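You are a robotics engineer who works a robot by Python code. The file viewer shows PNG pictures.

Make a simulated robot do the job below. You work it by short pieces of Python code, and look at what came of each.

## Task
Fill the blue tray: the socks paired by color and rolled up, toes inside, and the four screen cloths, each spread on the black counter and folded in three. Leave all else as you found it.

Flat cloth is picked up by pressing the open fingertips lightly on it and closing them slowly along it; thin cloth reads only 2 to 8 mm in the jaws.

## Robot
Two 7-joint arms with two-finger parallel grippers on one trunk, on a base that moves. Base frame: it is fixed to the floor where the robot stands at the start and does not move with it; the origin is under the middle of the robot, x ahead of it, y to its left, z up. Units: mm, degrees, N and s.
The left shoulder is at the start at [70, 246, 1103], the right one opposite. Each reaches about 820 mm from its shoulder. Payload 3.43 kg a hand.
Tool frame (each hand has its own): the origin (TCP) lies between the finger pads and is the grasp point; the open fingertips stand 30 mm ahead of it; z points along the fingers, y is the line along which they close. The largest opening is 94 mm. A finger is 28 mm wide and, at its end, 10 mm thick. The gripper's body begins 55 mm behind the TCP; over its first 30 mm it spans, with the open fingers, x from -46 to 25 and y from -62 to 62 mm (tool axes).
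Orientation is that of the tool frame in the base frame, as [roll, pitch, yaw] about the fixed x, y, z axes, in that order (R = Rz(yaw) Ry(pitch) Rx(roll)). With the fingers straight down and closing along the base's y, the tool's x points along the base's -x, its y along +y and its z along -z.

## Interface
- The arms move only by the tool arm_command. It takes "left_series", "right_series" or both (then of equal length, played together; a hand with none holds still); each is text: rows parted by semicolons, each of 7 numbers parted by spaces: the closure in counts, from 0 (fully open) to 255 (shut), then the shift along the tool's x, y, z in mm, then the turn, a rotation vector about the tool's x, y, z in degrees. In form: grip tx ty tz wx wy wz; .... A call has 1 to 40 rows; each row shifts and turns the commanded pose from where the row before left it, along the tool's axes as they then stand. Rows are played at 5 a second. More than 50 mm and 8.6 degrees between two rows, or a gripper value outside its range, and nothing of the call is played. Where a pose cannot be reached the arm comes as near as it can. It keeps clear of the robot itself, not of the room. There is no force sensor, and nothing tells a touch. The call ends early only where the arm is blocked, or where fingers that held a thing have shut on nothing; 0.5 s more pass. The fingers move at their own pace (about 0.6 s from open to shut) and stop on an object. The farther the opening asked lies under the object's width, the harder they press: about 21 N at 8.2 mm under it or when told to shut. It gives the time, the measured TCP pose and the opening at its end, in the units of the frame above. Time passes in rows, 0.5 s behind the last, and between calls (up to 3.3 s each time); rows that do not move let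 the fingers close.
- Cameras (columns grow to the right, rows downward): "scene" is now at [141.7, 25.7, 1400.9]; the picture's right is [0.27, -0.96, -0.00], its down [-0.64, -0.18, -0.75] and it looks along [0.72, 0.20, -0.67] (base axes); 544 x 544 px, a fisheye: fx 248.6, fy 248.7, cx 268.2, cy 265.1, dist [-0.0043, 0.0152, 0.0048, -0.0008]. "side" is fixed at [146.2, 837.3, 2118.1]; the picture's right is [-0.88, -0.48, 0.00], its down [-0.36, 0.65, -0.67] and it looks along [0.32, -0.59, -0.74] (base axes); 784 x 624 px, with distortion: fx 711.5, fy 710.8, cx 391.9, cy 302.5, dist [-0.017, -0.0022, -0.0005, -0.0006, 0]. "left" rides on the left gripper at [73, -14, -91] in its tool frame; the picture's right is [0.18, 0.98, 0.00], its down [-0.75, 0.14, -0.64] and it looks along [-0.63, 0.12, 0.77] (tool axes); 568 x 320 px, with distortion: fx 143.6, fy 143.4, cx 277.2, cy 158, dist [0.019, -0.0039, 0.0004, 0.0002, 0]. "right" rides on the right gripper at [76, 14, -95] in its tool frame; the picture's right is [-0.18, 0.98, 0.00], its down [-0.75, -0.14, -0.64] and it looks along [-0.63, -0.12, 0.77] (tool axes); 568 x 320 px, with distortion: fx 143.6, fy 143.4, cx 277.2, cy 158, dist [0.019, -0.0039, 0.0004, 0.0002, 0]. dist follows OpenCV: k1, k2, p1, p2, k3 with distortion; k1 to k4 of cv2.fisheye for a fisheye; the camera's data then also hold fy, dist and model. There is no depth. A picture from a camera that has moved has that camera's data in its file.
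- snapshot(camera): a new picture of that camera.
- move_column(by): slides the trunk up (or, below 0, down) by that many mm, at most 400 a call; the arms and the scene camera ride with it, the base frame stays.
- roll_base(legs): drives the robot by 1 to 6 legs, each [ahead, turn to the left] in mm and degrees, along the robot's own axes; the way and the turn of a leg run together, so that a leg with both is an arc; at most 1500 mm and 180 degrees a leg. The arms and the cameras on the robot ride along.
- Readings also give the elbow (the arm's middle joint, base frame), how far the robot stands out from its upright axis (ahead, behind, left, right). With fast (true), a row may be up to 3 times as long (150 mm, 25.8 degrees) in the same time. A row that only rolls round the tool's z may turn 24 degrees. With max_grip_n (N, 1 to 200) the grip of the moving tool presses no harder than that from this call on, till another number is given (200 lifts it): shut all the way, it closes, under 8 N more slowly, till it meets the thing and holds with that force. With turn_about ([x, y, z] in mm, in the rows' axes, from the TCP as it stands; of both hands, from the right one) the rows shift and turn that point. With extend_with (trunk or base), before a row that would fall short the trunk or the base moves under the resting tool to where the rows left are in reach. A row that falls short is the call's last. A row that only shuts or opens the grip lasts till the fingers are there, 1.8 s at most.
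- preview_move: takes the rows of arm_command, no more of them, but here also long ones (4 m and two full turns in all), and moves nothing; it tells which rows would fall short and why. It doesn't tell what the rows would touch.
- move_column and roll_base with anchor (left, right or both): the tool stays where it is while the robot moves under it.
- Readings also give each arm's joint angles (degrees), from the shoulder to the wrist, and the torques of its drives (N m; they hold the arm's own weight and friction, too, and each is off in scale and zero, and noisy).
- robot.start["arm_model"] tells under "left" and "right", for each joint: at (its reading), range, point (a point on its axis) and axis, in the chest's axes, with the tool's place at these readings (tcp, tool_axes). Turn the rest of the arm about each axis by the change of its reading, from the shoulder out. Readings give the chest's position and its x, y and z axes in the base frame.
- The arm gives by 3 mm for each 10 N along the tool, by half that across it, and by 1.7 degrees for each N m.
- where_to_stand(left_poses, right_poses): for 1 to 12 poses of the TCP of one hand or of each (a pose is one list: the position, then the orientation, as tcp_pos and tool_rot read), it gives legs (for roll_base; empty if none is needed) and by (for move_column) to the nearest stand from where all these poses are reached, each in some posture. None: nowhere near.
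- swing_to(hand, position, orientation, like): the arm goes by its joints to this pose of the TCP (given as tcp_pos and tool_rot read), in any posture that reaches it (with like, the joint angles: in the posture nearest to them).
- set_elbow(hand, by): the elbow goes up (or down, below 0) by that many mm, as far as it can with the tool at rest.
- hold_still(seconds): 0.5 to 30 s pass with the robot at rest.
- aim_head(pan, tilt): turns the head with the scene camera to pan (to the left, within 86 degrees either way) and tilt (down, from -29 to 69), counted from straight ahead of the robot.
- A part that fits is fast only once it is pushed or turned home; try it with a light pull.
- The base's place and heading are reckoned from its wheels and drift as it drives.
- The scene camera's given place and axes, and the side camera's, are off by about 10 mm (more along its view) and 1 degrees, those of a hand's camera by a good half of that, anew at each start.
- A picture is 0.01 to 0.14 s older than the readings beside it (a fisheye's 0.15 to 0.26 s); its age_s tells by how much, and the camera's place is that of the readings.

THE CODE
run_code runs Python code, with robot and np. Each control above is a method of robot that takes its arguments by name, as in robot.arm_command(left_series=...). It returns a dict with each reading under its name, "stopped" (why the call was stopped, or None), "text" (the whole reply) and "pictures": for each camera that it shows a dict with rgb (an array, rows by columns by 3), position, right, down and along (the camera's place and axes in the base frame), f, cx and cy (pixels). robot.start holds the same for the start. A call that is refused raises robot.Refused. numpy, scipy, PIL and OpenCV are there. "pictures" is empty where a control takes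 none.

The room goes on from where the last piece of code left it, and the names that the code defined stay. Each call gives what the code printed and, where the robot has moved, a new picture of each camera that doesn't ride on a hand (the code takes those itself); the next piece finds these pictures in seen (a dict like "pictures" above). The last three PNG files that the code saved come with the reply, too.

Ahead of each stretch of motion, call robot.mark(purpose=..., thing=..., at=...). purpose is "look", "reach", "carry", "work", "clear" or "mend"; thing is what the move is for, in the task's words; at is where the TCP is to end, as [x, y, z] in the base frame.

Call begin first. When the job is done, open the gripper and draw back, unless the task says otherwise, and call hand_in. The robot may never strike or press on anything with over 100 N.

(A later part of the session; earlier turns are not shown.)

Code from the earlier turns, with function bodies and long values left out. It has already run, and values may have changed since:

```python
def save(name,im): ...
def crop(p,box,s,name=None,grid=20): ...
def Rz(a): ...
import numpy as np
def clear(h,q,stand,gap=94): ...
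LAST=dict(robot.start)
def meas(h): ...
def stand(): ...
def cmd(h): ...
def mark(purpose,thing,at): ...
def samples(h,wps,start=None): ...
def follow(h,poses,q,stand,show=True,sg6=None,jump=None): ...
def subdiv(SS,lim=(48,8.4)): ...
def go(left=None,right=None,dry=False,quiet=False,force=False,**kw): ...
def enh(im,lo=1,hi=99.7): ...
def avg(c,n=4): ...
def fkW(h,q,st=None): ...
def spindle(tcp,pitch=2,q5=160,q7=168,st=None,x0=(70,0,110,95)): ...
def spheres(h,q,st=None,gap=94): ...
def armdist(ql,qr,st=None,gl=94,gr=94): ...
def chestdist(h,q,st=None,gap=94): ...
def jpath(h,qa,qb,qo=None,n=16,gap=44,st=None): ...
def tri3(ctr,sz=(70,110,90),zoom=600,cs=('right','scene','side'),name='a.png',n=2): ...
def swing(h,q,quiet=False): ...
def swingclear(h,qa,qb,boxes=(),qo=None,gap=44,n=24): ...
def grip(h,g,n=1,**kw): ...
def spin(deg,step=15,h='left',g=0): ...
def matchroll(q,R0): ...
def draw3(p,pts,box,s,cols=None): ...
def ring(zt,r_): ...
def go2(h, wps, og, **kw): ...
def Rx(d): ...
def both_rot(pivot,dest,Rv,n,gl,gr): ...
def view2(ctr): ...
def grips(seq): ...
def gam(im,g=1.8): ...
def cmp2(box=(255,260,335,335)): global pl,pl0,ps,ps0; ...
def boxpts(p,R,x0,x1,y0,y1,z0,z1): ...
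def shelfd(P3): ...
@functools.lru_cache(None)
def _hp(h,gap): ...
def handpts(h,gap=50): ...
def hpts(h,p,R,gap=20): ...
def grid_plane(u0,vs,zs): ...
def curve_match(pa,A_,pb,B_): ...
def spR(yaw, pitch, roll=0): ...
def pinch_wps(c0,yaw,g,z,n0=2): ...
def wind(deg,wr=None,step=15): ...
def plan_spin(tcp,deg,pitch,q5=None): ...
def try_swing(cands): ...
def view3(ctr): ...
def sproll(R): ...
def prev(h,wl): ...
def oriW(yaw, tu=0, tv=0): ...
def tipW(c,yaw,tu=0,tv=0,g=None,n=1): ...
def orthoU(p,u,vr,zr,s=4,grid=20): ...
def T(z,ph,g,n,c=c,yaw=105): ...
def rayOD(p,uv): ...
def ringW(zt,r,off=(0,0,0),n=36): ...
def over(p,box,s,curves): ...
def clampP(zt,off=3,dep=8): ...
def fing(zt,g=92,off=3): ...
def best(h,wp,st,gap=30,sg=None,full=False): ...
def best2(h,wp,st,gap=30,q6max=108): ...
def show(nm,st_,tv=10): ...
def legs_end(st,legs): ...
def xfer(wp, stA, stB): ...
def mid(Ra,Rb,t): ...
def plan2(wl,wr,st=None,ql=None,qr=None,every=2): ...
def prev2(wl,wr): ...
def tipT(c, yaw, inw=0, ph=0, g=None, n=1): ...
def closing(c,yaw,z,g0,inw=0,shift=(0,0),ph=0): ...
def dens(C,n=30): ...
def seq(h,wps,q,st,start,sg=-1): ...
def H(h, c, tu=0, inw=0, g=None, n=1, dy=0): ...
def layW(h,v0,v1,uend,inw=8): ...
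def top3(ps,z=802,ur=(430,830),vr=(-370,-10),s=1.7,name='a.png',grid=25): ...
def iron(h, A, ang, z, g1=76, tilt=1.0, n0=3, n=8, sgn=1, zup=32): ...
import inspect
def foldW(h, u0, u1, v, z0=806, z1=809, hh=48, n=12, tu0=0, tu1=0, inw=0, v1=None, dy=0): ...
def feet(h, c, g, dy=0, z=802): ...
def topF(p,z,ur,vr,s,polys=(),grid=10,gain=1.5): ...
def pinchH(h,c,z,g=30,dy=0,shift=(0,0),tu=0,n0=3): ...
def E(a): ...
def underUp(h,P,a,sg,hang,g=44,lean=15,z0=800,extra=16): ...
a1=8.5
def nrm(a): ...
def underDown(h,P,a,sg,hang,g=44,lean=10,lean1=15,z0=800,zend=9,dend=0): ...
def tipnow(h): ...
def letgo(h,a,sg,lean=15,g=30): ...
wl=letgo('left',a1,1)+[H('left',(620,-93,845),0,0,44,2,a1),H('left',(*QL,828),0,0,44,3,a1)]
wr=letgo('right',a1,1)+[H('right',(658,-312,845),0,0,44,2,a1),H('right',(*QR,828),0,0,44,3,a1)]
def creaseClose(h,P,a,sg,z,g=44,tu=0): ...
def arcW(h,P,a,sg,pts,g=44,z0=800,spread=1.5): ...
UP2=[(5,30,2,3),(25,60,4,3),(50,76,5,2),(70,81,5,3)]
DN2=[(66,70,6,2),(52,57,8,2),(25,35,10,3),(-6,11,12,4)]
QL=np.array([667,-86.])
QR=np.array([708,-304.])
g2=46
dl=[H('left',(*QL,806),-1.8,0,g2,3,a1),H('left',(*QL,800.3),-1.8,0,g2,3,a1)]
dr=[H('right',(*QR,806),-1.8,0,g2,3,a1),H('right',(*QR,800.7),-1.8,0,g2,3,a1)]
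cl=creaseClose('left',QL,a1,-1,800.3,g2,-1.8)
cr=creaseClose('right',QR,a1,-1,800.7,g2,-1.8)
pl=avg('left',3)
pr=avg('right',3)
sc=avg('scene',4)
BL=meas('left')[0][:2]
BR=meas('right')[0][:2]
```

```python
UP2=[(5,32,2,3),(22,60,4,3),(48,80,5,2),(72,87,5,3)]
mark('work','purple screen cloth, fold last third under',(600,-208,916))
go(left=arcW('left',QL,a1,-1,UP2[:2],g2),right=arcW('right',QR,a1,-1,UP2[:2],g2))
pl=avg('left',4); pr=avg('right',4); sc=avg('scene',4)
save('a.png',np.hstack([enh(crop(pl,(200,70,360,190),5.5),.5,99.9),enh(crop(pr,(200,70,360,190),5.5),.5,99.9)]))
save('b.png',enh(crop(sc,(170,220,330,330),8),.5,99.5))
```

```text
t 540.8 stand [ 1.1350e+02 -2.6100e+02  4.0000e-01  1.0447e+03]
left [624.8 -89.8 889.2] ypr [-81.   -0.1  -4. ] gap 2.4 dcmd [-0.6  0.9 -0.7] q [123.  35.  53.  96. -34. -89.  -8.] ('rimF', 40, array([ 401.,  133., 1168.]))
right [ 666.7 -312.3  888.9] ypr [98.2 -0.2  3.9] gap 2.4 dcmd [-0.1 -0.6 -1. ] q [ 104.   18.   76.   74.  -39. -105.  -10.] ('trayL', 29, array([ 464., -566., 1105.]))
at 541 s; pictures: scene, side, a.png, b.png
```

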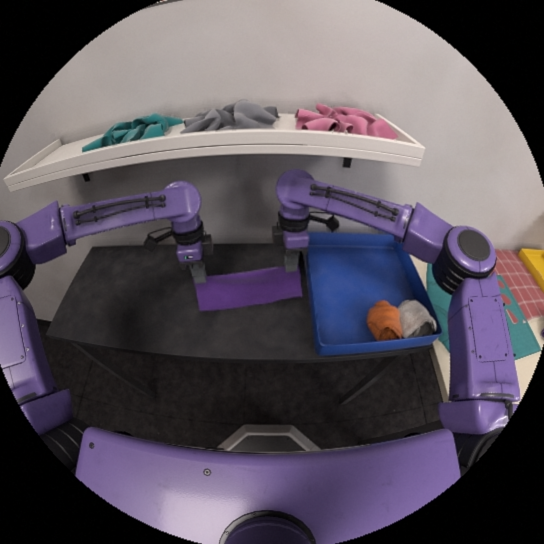

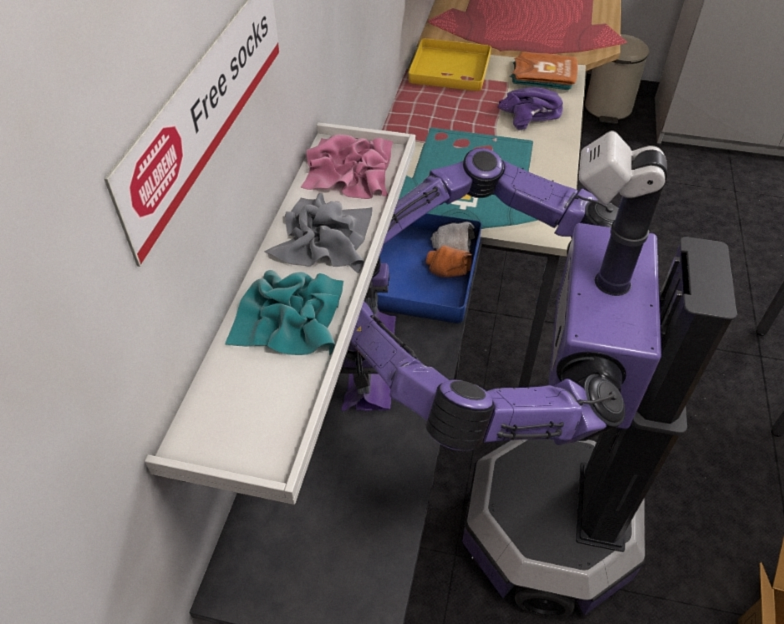

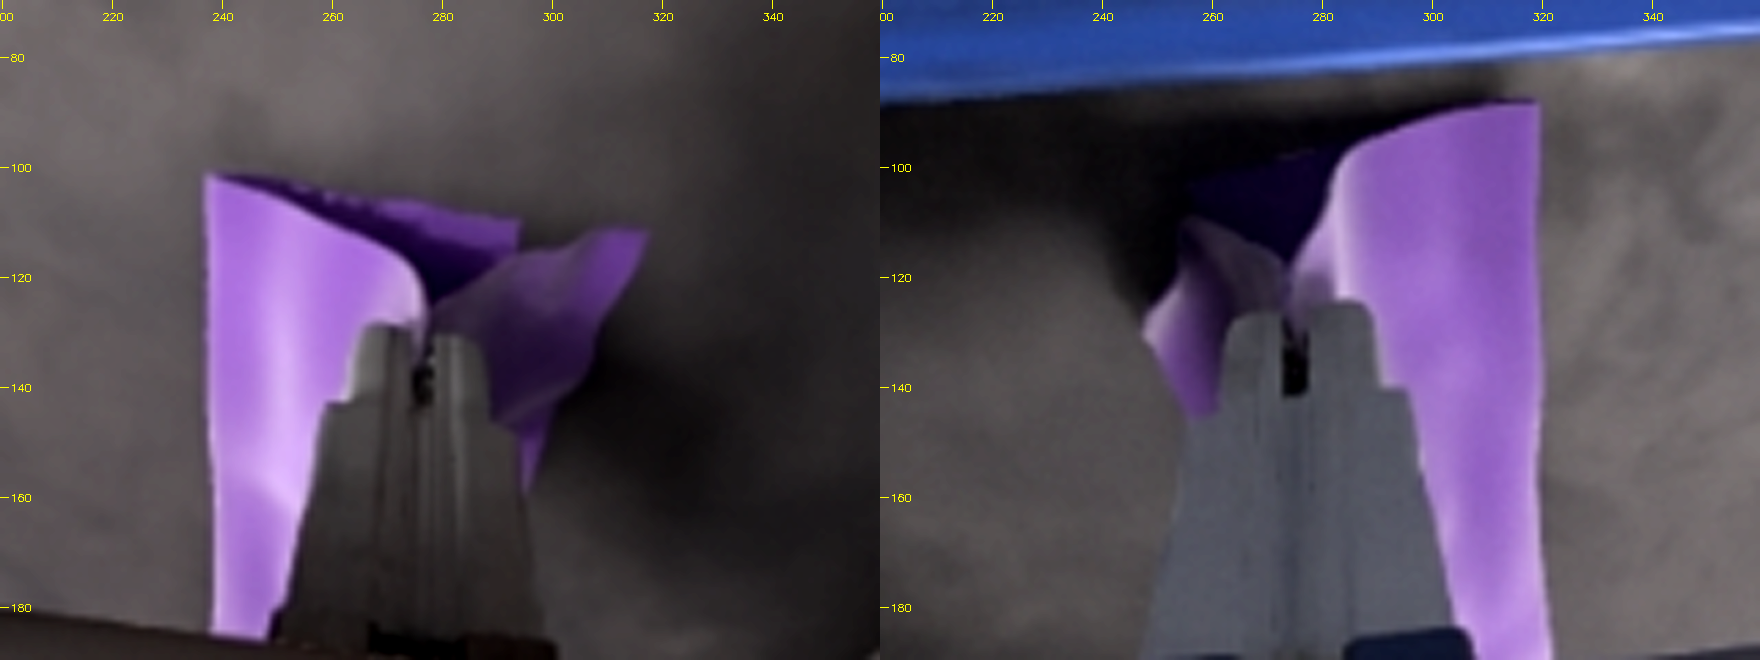

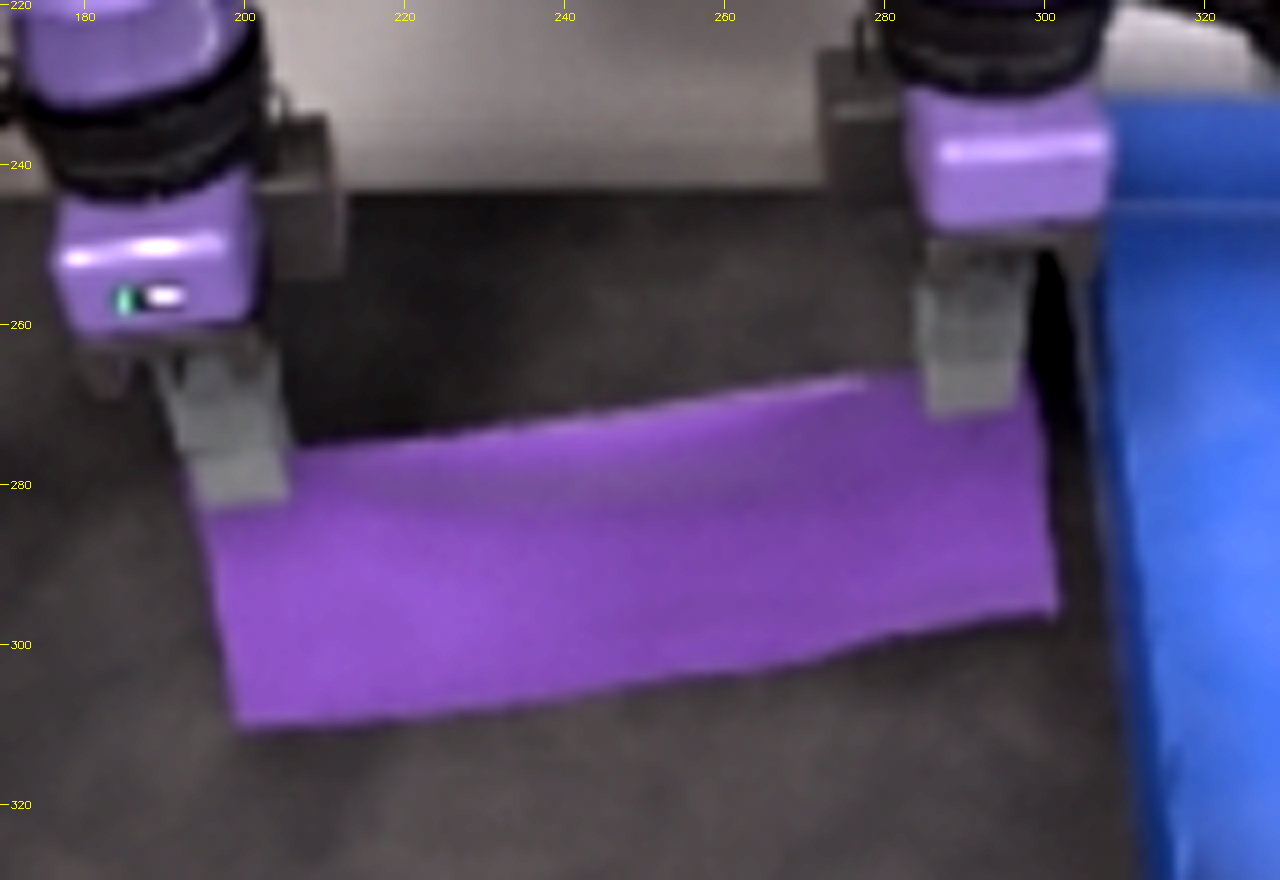

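```python
go(left=arcW('left',QL,a1,-1,UP2[2:],g2),right=arcW('right',QR,a1,-1,UP2[2:],g2))
pl=avg('left',4); pr=avg('right',4); sd=avg('side',4)
def gam(im,g=1.6): return np.clip(255*(im/255.)**(1/g),0,255).astype(np.uint8)
def two(box=(200,70,360,190),s=5.5,name='a.png',g=1.5): save(name,np.hstack([gam(enh(crop(p,box,s),.5,99.9),g) for p in(pl,pr)]))
two()
save('b.png',enh(crop(sd,(330,300,430,430),7),.5,99.5))
```

```text
t 542.2 stand [ 1.1330e+02 -2.6100e+02  4.0000e-01  1.0446e+03]
left [576.1 -97.5 916.3] ypr [-81.1   0.2  -5.1] gap 2.4 dcmd [-0.3  0.5 -0.6] q [130.  39.  53. 106. -31. -91.  -2.] ('rimF', 19, array([ 377.,  150., 1185.]))
right [ 618.4 -319.6  915.7] ypr [98.2 -0.   5.2] gap 2.4 dcmd [ 0.6 -0.6 -1.2] q [ 108.   24.   76.   88.  -35. -107.   -3.] ('shelf', 17, array([ 450., -596., 1126.]))
at 544 s; pictures: scene, side, a.png, b.png
```

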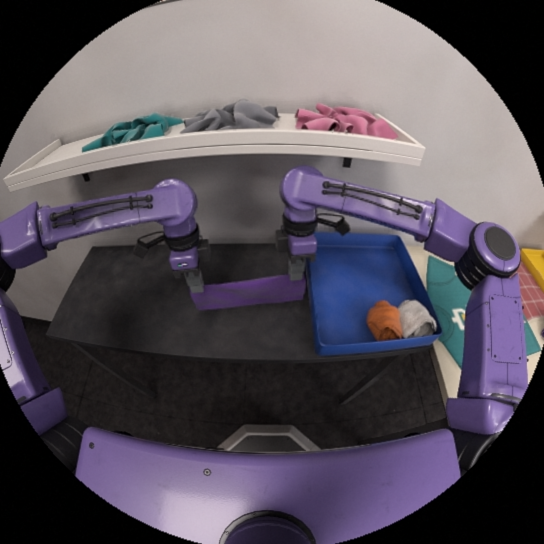

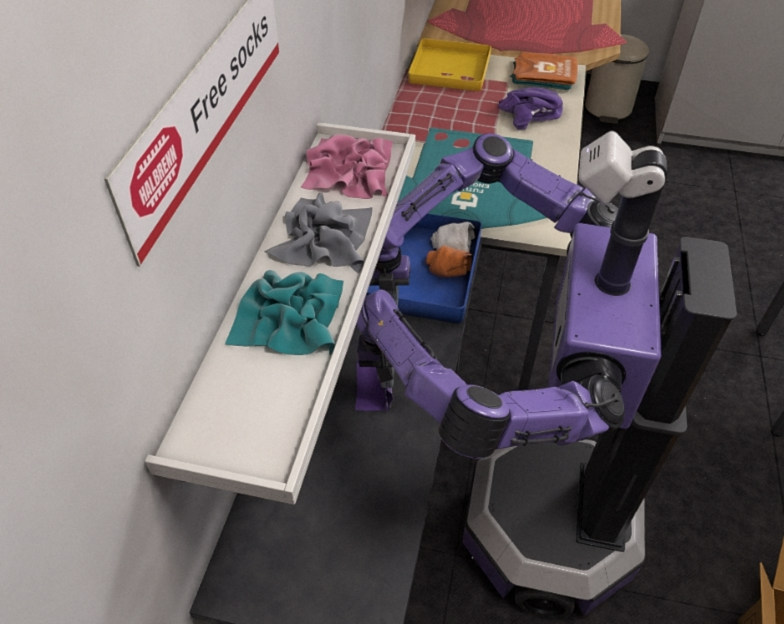

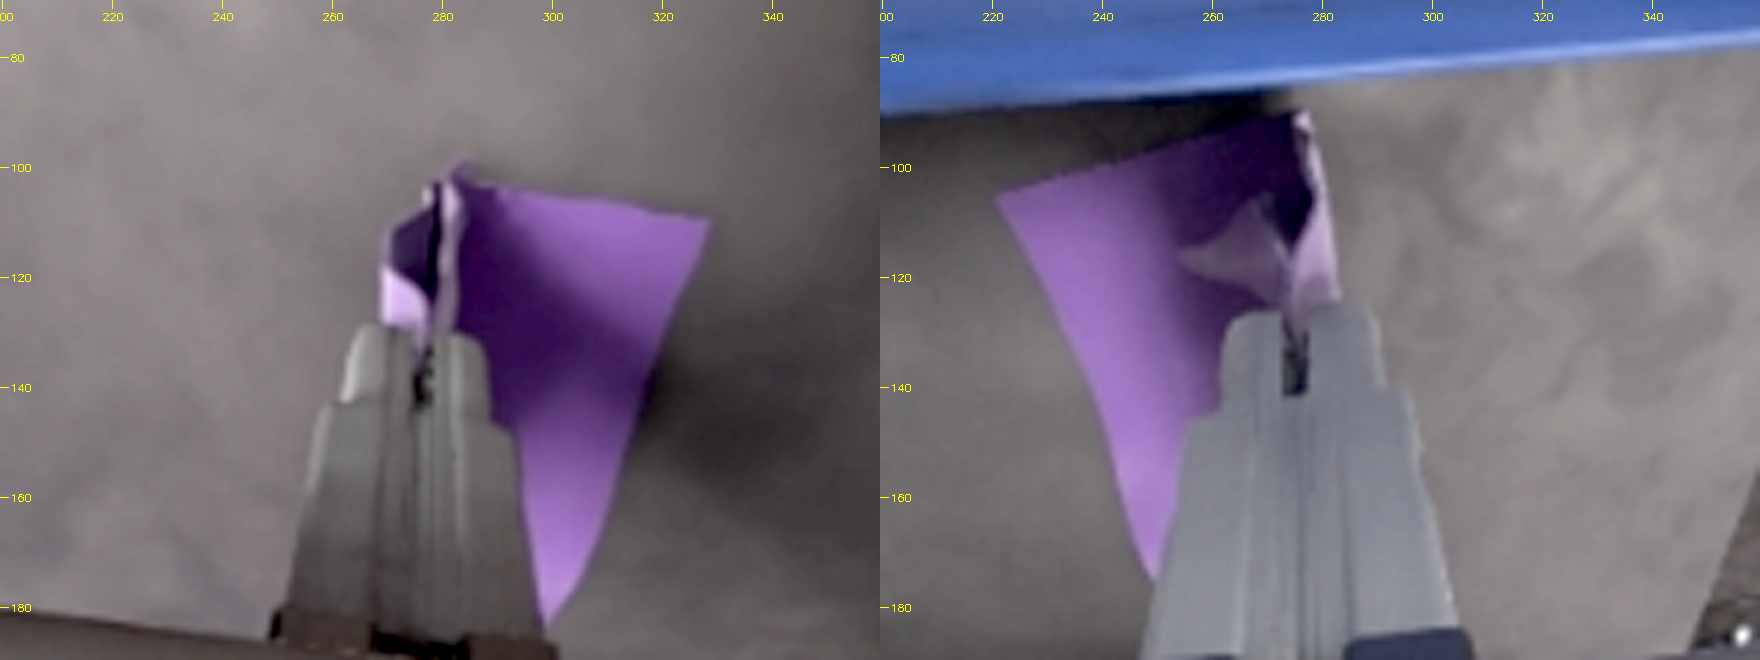

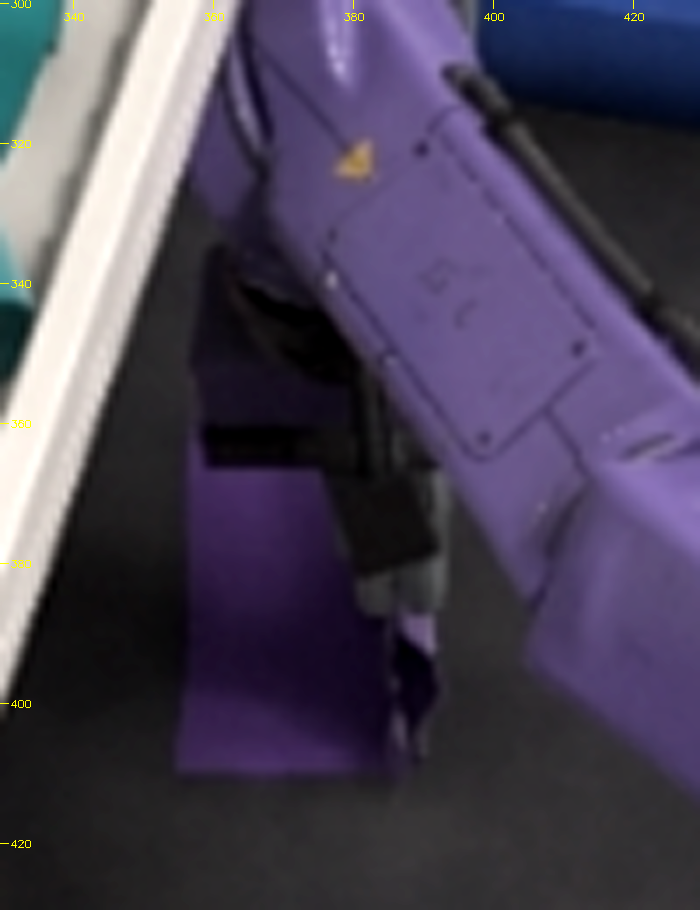

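```python
DN2=[(67,77,6,2),(52,63,8,3),(25,39,10,3),(-7,12,12,4)]
mark('work','purple screen cloth, fold last third under',(680,-196,841))
go(left=arcW('left',QL,a1,-1,DN2,g2),right=arcW('right',QR,a1,-1,DN2,g2))
pl=avg('left',4); pr=avg('right',4); sc=avg('scene',4)
two((170,70,390,220),4)
save('b.png',enh(crop(sc,(170,220,330,330),8),.5,99.5))
```

```text
t 547.2 stand [ 1.1360e+02 -2.6110e+02  4.0000e-01  1.0431e+03]
left [657.2 -85.4 840.2] ypr [-81.2   0.1 -12. ] gap 2.4 dcmd [-0.9  0.4 -1.1] q [113.  28.  52.  80. -27. -93. -16.] ('rimF', 64, array([ 434.,  103., 1131.]))
right [ 699.5 -308.   840.6] ypr [98.3  0.3 12. ] gap 2.4 dcmd [-0.1 -1.2 -0.7] q [  96.    6.   75.   50.  -32. -113.  -19.] ('wall', 33, array([ 475., -508., 1064.]))
at 547 s; pictures: scene, side, a.png, b.png
```

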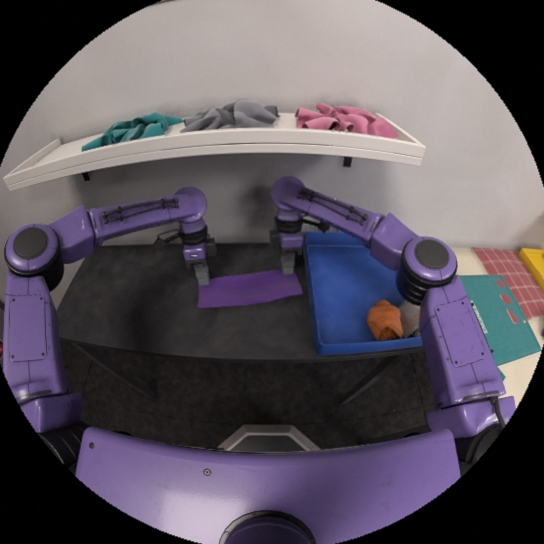

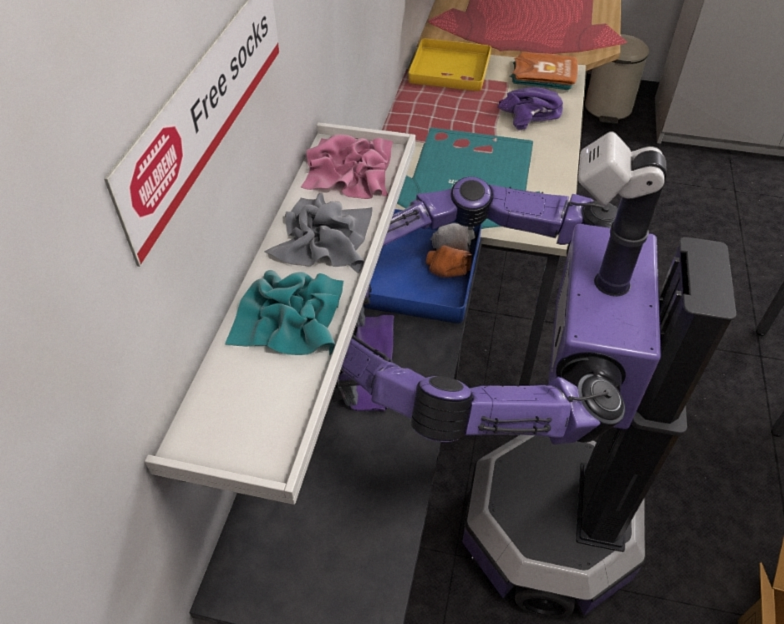

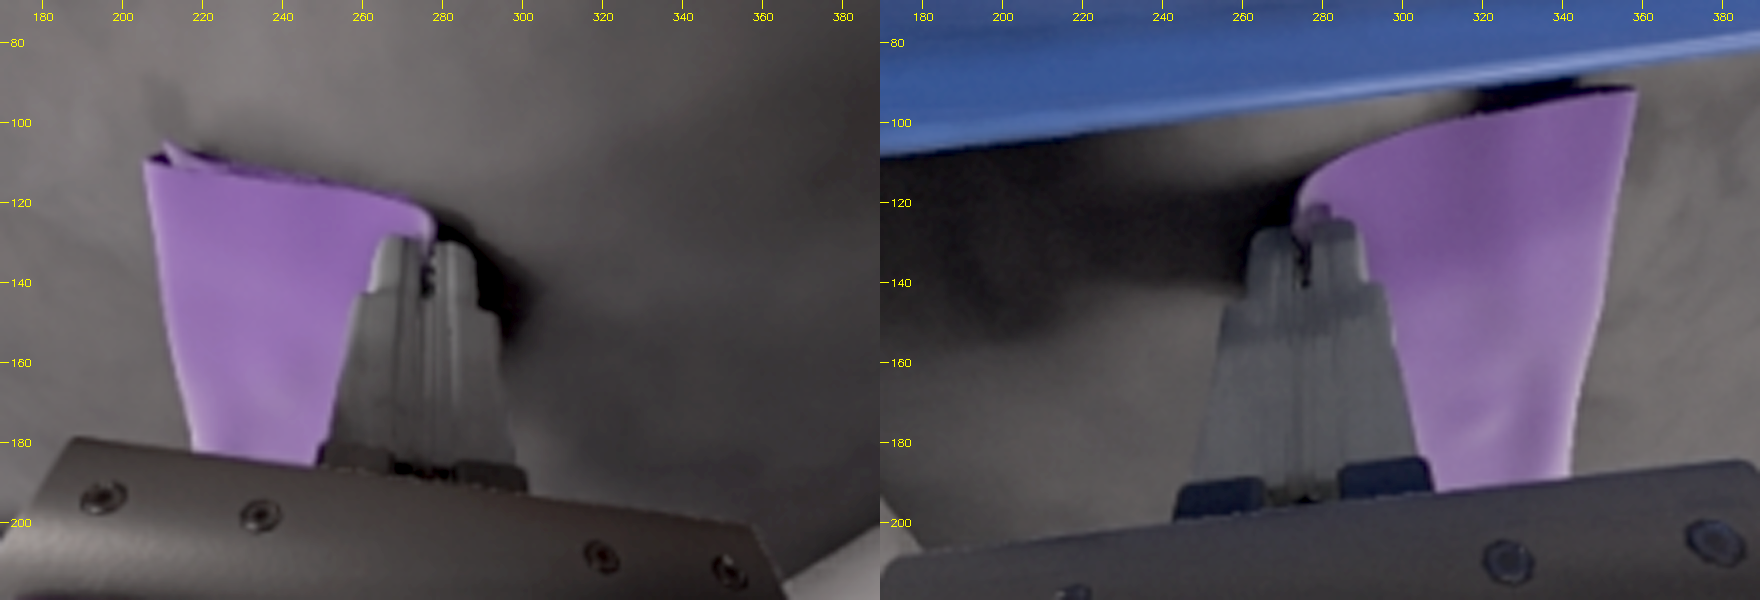

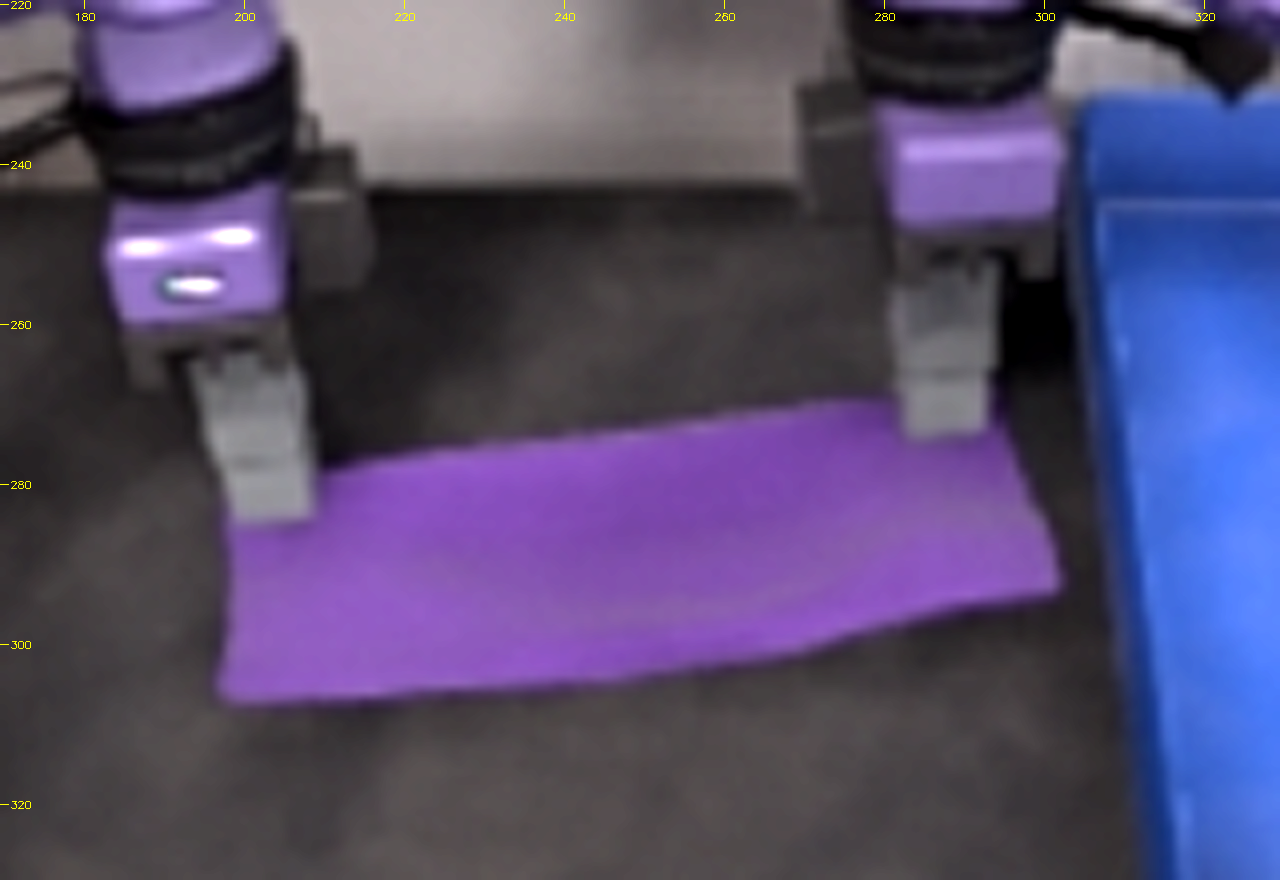

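```python
def V(c,a=0,tu=0,tv=0,g=None,n=1): return tipW(c,a,tu,tv,g,n)
CLp=np.array([627,-113.]); CRp=np.array([660,-296.]); g3=46; nn=nrm(a1)
wl=letgo('left',a1,-1,12)+[V((650,-95,848),-35,0,0,g3,5),V((*CLp,832),a1,0,0,g3,5)]
wr=letgo('right',a1,-1,12)+[V((690,-302,858),52,0,0,g3,5),V((*CRp,836),a1,0,0,g3,5)]
BLp=CLp-nn*22; BRp=CRp+nn*22; print(np.linalg.norm(BLp-BRp))
cl=[V((*CLp,803),a1,0,0,g3,3),V((*BLp,803),a1,0,0,0,4)]; cr=[V((*CRp,803),a1,0,0,g3,3),V((*BRp,803),a1,0,0,0,4)]
def carry(B,vend,uend,lean,a,tv):
    return [V((B[0]-5,B[1],850),a*.7,8,tv,0,4),V((625,B[1]-60,895),0,18,tv,0,4),V((630,vend+60,895),0,18,tv,0,6),V((uend-40,vend,860),0,lean,tv,0,5),V((uend,vend,812),0,lean,tv*.3,0,5)]
_=plan2(wl+cl+carry(BLp,-447,738,15,a1,-5),wr+cr+carry(BRp,-590,738,15,a1,5),every=3)
```

```text
141.97763910735839
0 [660. -86. 842.] (array([113,  28,  52,  80, -28, -92, -17]), ('rimF', 63)) | [ 701. -306.  842.] (array([  96,    6,   75,   51,  -34, -111,  -19]), ('trayL', 34)) 109
3 [672. -84. 844.] (array([114,  28,  52,  80, -31, -89, -17]), ('rimF', 60)) | [ 714. -305.  844.] (array([  96,    6,   75,   51,  -37, -108,  -21]), ('wall', 34)) 109
6 [670. -84. 872.] (array([119,  31,  53,  87, -39, -86, -13]), ('rimF', 45)) | [ 711. -305.  872.] (array([ 100,   12,   76,   63,  -44, -101,  -18]), ('trayL', 34)) 109
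9 [665. -86. 875.] (array([123,  30,  48,  89, -36, -82,  -1]), ('rimF', 40)) | [ 706. -305.  880.] (array([104,  12,  72,  65, -41, -99,  -5]), ('trayL', 36)) 106
12 [659. -89. 877.] (array([126,  28,  45,  90, -34, -80,  11]), ('rimF', 37)) | [ 700. -304.  885.] (array([107,  12,  68,  67, -38, -97,   9]), ('trayL', 30)) 99
15 [652. -94. 878.] (array([128,  26,  42,  92, -31, -77,  24]), ('rimF', 36)) | [ 692. -302.  888.] (array([110,  12,  65,  69, -36, -94,  22]), ('trayL', 25)) 88
18 [645. -99. 877.] (array([131,  24,  39,  94, -30, -74,  36]), ('rimF', 37)) | [ 684. -301.  887.] (array([113,  12,  62,  72, -34, -91,  35]), ('trayL', 23)) 80
21 [ 636. -106.  873.] (array([132,  23,  37,  96, -29, -71,  49]), ('rimF', 41)) | [ 672. -299.  881.] (array([115,  12,  59,  76, -33, -88,  48]), ('trayL', 23)) 74
24 [ 629. -112.  867.] (array([134,  21,  35,  97, -28, -68,  61]), ('rimF', 46)) | [ 662. -296.  872.] (array([117,  11,  55,  78, -32, -84,  60]), ('trayL', 25)) 72
27 [ 627. -113.  852.] (array([134,  17,  31,  98, -26, -63,  67]), ('rimF', 51)) | [ 660. -296.  855.] (array([118,   9,  51,  79, -31, -78,  66]), ('trayL', 22)) 70
30 [ 628. -116.  833.] (array([131,  17,  32,  97, -29, -61,  68]), ('rimF', 61)) | [ 660. -293.  833.] (array([115,   9,  51,  79, -34, -76,  66]), ('trayL', 32)) 63
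33 [ 630. -135.  833.] (array([130,  15,  34,  95, -28, -62,  70]), ('rimF', 60)) | [ 657. -274.  833.] (array([115,   6,  51,  77, -32, -76,  67]), ('trayL', 37)) 26
36 [ 623. -133.  866.] (array([136,  21,  35, 103, -34, -57,  70]), ('rimF', 56)) | [ 651. -276.  866.] (array([122,  10,  50,  86, -36, -68,  70]), ('rimF', 46)) 48
39 [ 618. -152.  907.] (array([143,  21,  37, 108, -39, -54,  73]), ('rimF', 38)) | [ 630. -297.  907.] (array([133,  16,  49, 100, -43, -62,  78]), ('rimF', 34)) 51
42 [ 616. -218.  923.] (array([144,  11,  42, 106, -40, -51,  78]), ('rimF', 35)) | [ 616. -363.  923.] (array([141,  28,  44, 112, -51, -59,  82]), ('trayL', 34)) 49
45 [ 618. -328.  923.] (array([140,  -6,  47,  90, -31, -55,  82]), ('rimF', 34)) | [ 618. -475.  923.] (array([147,  47,  35, 117, -55, -63,  70]), ('rimF', 34)) 52
48 [ 627. -402.  921.] (array([130, -15,  54,  72, -32, -66,  88]), ('rimF', 30)) | [ 627. -550.  921.] (array([149,  58,  31, 113, -55, -70,  61]), ('rimF', 46)) 53
51 [ 677. -441.  898.] (array([104, -22,  72,  41, -50, -87,  88]), ('brkR2', 34)) | [ 677. -589.  898.] (array([139,  53,  32,  99, -50, -66,  47]), ('trayR', 77)) 53
52 [ 690. -444.  889.] None | [ 690. -593.  889.] (array([136,  51,  32,  95, -47, -65,  44]), ('trayR', 72)) 
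53 [ 700. -445.  879.] None | [ 700. -592.  879.] (array([134,  48,  32,  92, -47, -63,  43]), ('trayR', 68)) 
54 [ 710. -446.  868.] None | [ 710. -592.  868.] (array([131,  47,  34,  90, -48, -63,  43]), ('trayR', 58)) 
55 [ 719. -446.  857.] None | [ 719. -591.  857.] (array([128,  46,  34,  87, -49, -61,  42]), ('trayR', 48)) 
56 [ 726. -446.  847.] None | [ 726. -591.  847.] (array([126,  44,  34,  85, -48, -60,  41]), ('trayR', 41)) 
57 [ 730. -446.  841.] None | [ 730. -591.  841.] (array([125,  43,  34,  84, -49, -60,  42]), ('trayR', 37))
at 547 s; pictures: none, as the robot has not moved
```

```python
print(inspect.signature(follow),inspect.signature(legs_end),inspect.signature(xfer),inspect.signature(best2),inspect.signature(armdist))
st=stand(); print(st)
q0=np.array([130,-15,54,72,-32,-66,88.])
for nm,s_ in (('now',st),('turn-8',legs_end(st,[[0,-8]])),('turn-14',legs_end(st,[[0,-14]])),('fwd50',legs_end(st,[[50,0]]))):
  for uend in(738,750):
    out=[]
    for lean in(0,8,15,20,25,30):
        S=samples('left',[V((uend,-425,808),0,lean,0,46,8)],start=V((630,-400,890),0,18,0)[1:3])
        o=follow('left',[(s[0],s[1]) for s in S],q0,s_,False,sg6=-1,jump=60)
        out.append((lean,None if o[-1] is None else (int(o[-1][0][3]),int(o[-1][0][1]),clear('left',o[-1][0],s_,46)[:2])))
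    print(nm,uend,out)
print([ (j['range']) for j in robot.start['arm_model']['left']['joints']] if 'joints' in robot.start['arm_model']['left'] else robot.start['arm_model']['left'].keys())
```

```text
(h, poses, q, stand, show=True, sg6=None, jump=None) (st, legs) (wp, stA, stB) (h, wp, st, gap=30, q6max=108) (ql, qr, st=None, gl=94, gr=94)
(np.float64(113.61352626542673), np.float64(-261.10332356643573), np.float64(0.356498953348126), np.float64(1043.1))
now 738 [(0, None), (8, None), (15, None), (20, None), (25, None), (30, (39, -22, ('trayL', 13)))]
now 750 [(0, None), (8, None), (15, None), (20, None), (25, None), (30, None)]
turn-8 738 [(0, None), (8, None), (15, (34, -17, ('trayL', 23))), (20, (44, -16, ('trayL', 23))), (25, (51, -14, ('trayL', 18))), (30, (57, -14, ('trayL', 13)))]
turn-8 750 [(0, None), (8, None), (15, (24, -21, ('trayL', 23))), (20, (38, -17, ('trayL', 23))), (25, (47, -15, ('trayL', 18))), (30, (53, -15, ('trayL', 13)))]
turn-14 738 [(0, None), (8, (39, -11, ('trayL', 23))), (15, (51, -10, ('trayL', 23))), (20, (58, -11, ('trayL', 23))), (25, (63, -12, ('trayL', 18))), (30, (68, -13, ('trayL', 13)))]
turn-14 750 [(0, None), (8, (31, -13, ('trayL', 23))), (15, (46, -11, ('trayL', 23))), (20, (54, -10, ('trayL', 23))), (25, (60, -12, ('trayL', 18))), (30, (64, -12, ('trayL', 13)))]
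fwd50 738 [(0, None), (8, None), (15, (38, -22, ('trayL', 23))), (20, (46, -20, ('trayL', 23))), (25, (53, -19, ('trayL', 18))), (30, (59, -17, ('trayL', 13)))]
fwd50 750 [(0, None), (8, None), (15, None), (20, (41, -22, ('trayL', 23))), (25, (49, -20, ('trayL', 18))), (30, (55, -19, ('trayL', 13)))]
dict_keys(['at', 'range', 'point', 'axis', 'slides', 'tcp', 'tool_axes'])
at 547 s; pictures: none, as the robot has not moved
```

```python
def lastq(wl,wr,st,ql,qr,sl=None,sr=None,every=3,show=True):
    SS=subdiv({'left':samples('left',wl,sl),'right':samples('right',wr,sr)}) if sl is None else {'left':samples('left',wl,sl),'right':samples('right',wr,sr)}
    ol=follow('left',[(s[0],s[1]) for s in SS['left']],ql,st,False,sg6=-1,jump=60); or_=follow('right',[(s[0],s[1]) for s in SS['right']],qr,st,False,sg6=-1,jump=60)
    if show:
      for i,(a,b,s1,s2) in enumerate(zip(ol,or_,SS['left'],SS['right'])):
        if i%every==0 or i==len(ol)-1 or a is None or b is None:
            print(i,s1[0].round(),None if a is None else (a[0].round().astype(int),clear('left',a[0],st,max(s1[2],5))[:2]),'|',s2[0].round(),None if b is None else (b[0].round().astype(int),clear('right',b[0],st,max(s2[2],5))[:2]),armdist(a[0],b[0],st,s1[2],s2[2]) if a and b else '')
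    return ol[-1][0] if ol[-1] else None,or_[-1][0] if or_[-1] else None,SS['left'][-1],SS['right'][-1]
def ride(s,stA,stB):
    R=Rz(stB[2]-stA[2]); p=R@(s[0]-np.array([stA[0],stA[1],0]))+np.array([stB[0],stB[1],stB[3]-stA[3]]); return (p,R@s[1])
print(Rz(90).round(2))
lift=lambda B,tv:[V((B[0]-3,B[1],848),a1,6,tv,0,4),V((B[0]-15,B[1],895),a1,18,tv,0,4)]
ql,qr,sl,sr=lastq(wl+cl+lift(BLp,-5),wr+cr+lift(BRp,5),st,np.array(LAST['left_joint angles']),np.array(LAST['right_joint angles']),every=100)
for th in(-16,-22):
    sB=legs_end(st,[[0,th]]); print(th,sB,clear('left',ql,sB,5),clear('right',qr,sB,5))
    put=lambda v,tv:[V((660,v+50,895),0,16,tv,0,5),V((715,v,858),0,10,tv,0,5),V((748,v,812),0,6,tv*.3,0,5)]
    lastq(put(-447,-5),put(-590,5),sB,ql,qr,ride(sl,st,sB),ride(sr,st,sB),every=2)
```

```text
[[ 0. -1.  0.]
 [ 1.  0.  0.]
 [ 0.  0.  1.]]
0 [660. -86. 842.] (array([113,  28,  52,  80, -28, -92, -17]), ('rimF', 63)) | [ 701. -306.  842.] (array([  96,    6,   75,   51,  -34, -111,  -19]), ('trayL', 34)) 109
41 [ 606. -132.  923.] (array([152,  21,  31, 116, -41, -46,  77]), ('rimF', 41)) | [ 632. -277.  923.] (array([135,  13,  50, 100, -47, -60,  78]), ('rimF', 27)) 51
-16 (np.float64(113.61352626542673), np.float64(-261.10332356643573), np.float64(-15.643501046651874), np.float64(1043.1)) ('rimF', 29, array([4.160e+02, 1.000e+00, 1.276e+03])) ('rimF', 41, array([ 311., -618., 1233.]))
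0 [ 626. -291.  923.] (array([150,  18,  33, 112, -39, -48,  79]), ('rimF', 27)) | [ 614. -438.  923.] (array([134,  17,  50,  99, -47, -61,  73]), ('rimF', 36)) 51
2 [ 637. -347.  924.] (array([145,   7,  36, 101, -32, -51,  83]), ('rimF', 22)) | [ 631. -495.  924.] (array([130,  24,  50,  95, -46, -64,  61]), ('rimF', 25)) 52
4 [ 652. -394.  924.] (array([139,   0,  39,  88, -27, -58,  86]), ('rimF', 17)) | [ 652. -543.  924.] (array([126,  28,  50,  88, -42, -67,  49]), ('rimF', 32)) 53
6 [ 674. -422.  915.] (array([131,  -3,  41,  76, -25, -64,  85]), ('rimF', 11)) | [ 675. -570.  915.] (array([121,  27,  52,  78, -38, -72,  43]), ('shelf', 54)) 53
8 [ 699. -441.  896.] (array([122,  -6,  42,  62, -23, -70,  82]), ('rimF', 17)) | [ 700. -590.  896.] (array([115,  23,  52,  66, -34, -76,  37]), ('trayR', 76)) 54
10 [ 719. -445.  878.] (array([115,  -8,  42,  52, -21, -75,  79]), ('rimF', 32)) | [ 719. -592.  878.] (array([109,  18,  54,  55, -32, -81,  35]), ('trayR', 69)) 51
12 [ 735. -446.  857.] (array([108, -11,  41,  40, -18, -81,  76]), ('brkR', 49)) | [ 735. -592.  857.] (array([103,  12,  55,  44, -31, -84,  33]), ('trayR', 52)) 45
14 [ 745. -446.  842.] (array([ 99, -15,  45,  25, -20, -90,  75]), ('brkR', 38)) | [ 745. -591.  842.] (array([ 99,   6,  55,  33, -30, -88,  31]), ('trayR', 42)) 38
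-22 (np.float64(113.61352626542673), np.float64(-261.10332356643573), np.float64(-21.643501046651874), np.float64(1043.1)) ('rimF', 29, array([ 442.,  -32., 1276.])) ('rimF', 54, array([ 272., -637., 1233.]))
0 [ 623. -336.  923.] (array([151,  19,  32, 113, -40, -48,  80]), ('rimF', 27)) | [ 597. -480.  923.] (array([133,  15,  51,  98, -46, -61,  72]), ('rimF', 47)) 51
2 [ 635. -365.  924.] (array([147,  12,  34, 105, -36, -51,  85]), ('rimF', 22)) | [ 624. -512.  924.] (array([127,  18,  53,  90, -44, -64,  59]), ('rimF', 29)) 52
4 [ 652. -394.  924.] (array([143,   6,  34,  96, -30, -56,  89]), ('rimF', 13)) | [ 652. -543.  924.] (array([121,  20,  56,  80, -40, -69,  46]), ('rimF', 32)) 53
6 [ 674. -420.  915.] (array([135,   4,  36,  85, -27, -61,  87]), ('rimF', 2)) | [ 677. -569.  915.] (array([115,  17,  57,  68, -36, -75,  41]), ('shelf', 53)) 54
8 [ 700. -441.  896.] (array([127,   1,  37,  72, -24, -65,  83]), ('rimF', 3)) | [ 700. -589.  896.] (array([109,  12,  59,  54, -33, -81,  35]), ('trayR', 76)) 54
10 [ 719. -445.  878.] (array([121,   0,  38,  64, -22, -69,  81]), ('rimF', 13)) | [ 719. -592.  878.] (array([103,   5,  60,  39, -31, -87,  32]), ('trayR', 69)) 51
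12 [ 735. -446.  857.] (array([114,  -1,  39,  55, -22, -74,  79]), ('rimF', 30)) | [ 735. -592.  857.] None 
13 [ 741. -446.  848.] (array([112,  -2,  38,  51, -20, -76,  77]), ('rimF', 38)) | [ 741. -591.  848.] None 
14 [ 745. -446.  842.] (array([110,  -3,  38,  47, -19, -78,  77]), ('brkR', 38)) | [ 745. -591.  842.] None
at 547 s; pictures: none, as the robot has not moved
```

```python
mark('reach','folded purple screen cloth, both ends',(644,-205,864))
go(left=wl,right=wr)
pl=avg('left',4); pr=avg('right',4); sc=avg('scene',4)
def feetV(c,g,a):
    return feet('left',c,g,a+90)
save('a.png',np.hstack([topF(pl,804,(550,730),(-200,-50),4,feetV(CLp,g3,a1)),topF(sc,804,(550,730),(-280,-130),4),topF(pr,804,(550,730),(-370,-220),4,feetV(CRp,g3,a1))]))
two((150,50,410,220),3.4,'b.png')
```

```text
t 553.2 stand [ 1.1350e+02 -2.6100e+02  4.0000e-01  1.0446e+03]
left [ 626.1 -111.7  860.8] ypr [ 8.6 -0.1  0.1] gap 45.4 dcmd [-0.9  1.3 -1.2] q [134.  19.  34.  98. -27. -66.  69.] ('rimF', 48, array([ 399.,   67., 1221.]))
right [ 660.3 -297.1  865.1] ypr [8.4 0.1 0. ] gap 45.6 dcmd [ 0.3 -1.1 -0.9] q [116.  12.  56.  79. -34. -83.  70.] ('trayL', 23, array([ 452., -542., 1154.]))
at 553 s; pictures: scene, side, a.png, b.png
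```

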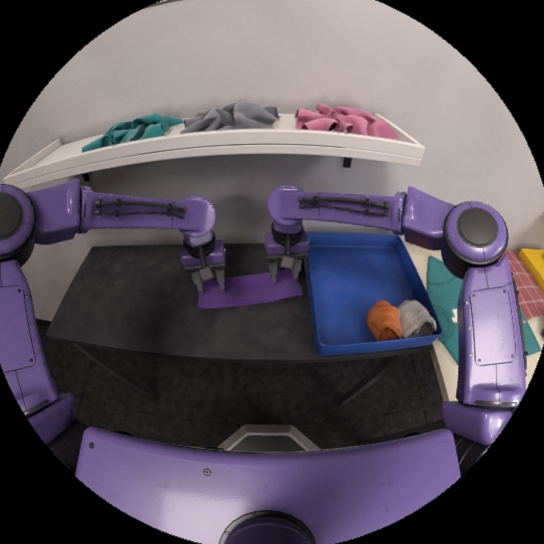

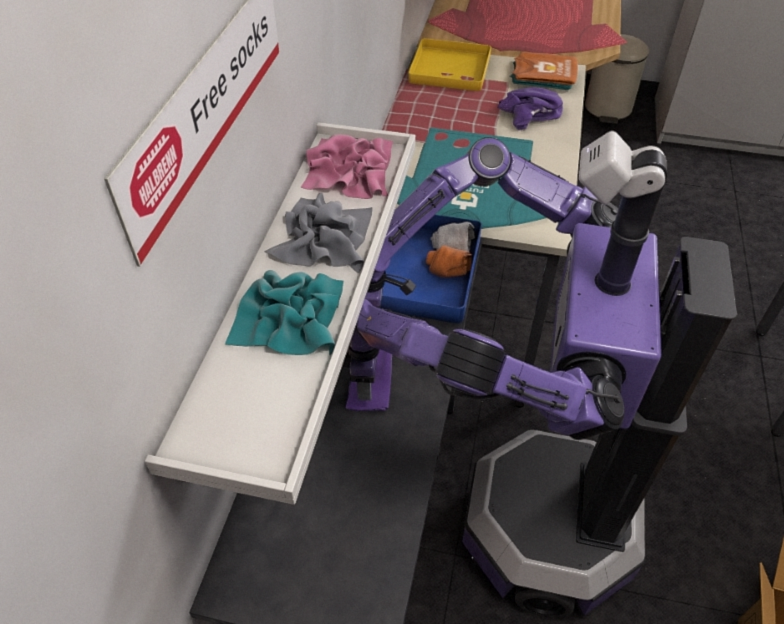

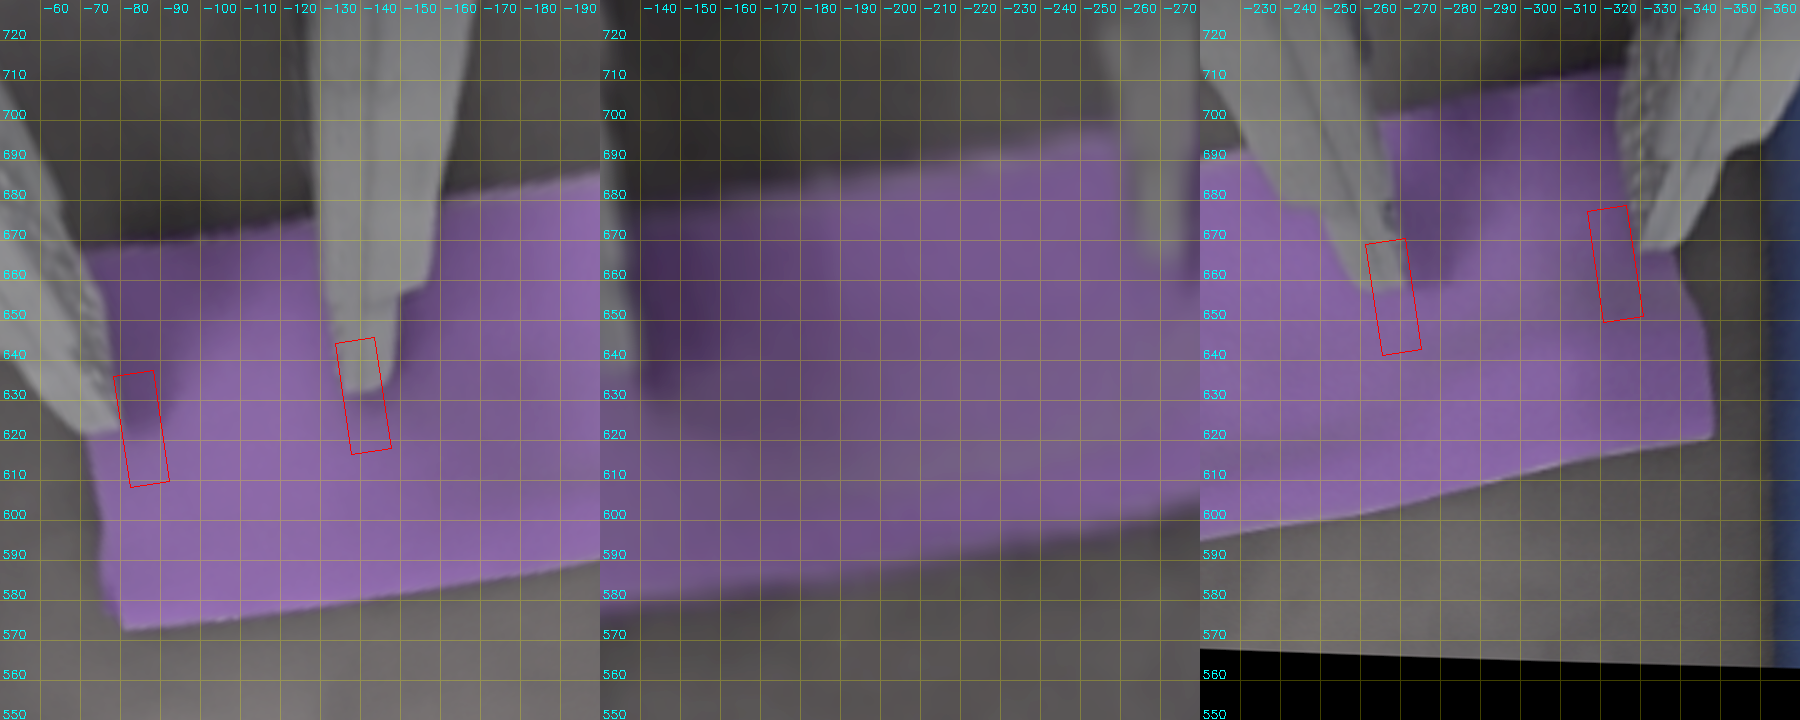

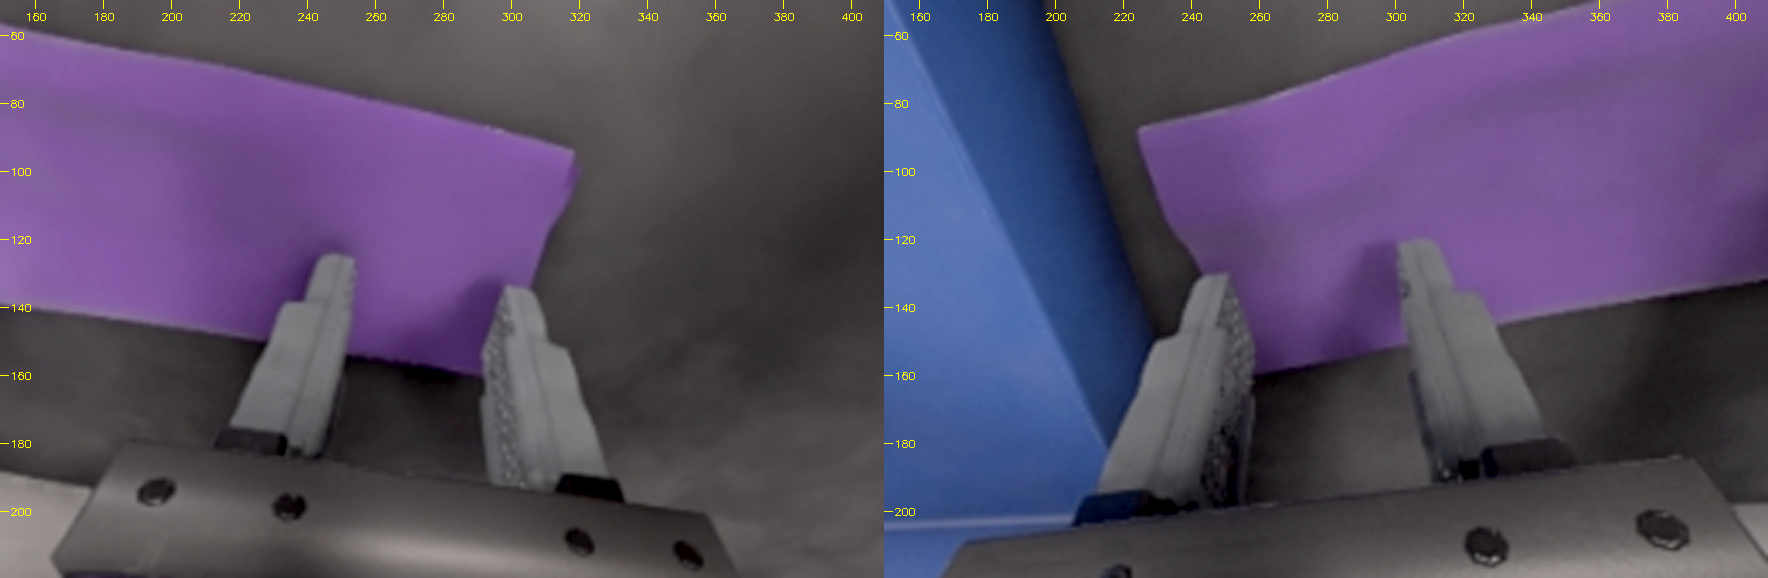

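```python
def endPinch(h,C,a,z,g=48,shift=15,n0=3):
    C=np.array(C,float); d=nrm(a)*(-1 if h=='left' else 1)*shift
    return [V((*C,z+7),a,0,0,g,n0),V((*C,z),a,0,0,g,3),V((*C,z),a,0,0,g,1),V((*(C+d*(g-16)/g),z+.3),a,0,0,16,8),V((*(C+d*.9),z+.8),a,0,0,0,1),V((*(C+d),z+1.2),a,0,0,0,1),V((*(C+d),z+2.2),a,0,0,0,2)]
CLp=np.array([625,-109.]); CRp=np.array([661,-300.])
mark('reach','folded purple screen cloth, both ends',(643,-205,833))
go(left=endPinch('left',CLp,a1,800.8),right=endPinch('right',CRp,a1,801.4))
pl=avg('left',4); pr=avg('right',4); sc=avg('scene',4)
two((170,50,390,200),4,'a.png')
save('b.png',enh(crop(sc,(170,220,330,330),8),.5,99.5))
```

```text
t 558.0 stand [ 1.1280e+02 -2.6110e+02  4.0000e-01  1.0439e+03]
left [ 626.3 -122.9  833.3] ypr [8.9 0.1 0.2] gap 6.2 dcmd [-1.   0.9  0.3] q [130.  17.  34.  97. -30. -62.  70.] ('rimF', 62, array([ 411.,   57., 1208.]))
right [ 658.9 -286.2  834.2] ypr [ 8.3 -0.2 -0.2] gap 7.0 dcmd [ 0.1 -1.   0.6] q [112.  10.  55.  78. -37. -80.  70.] ('trayL', 34, array([ 459., -529., 1138.]))
at 558 s; pictures: scene, side, a.png, b.png
```

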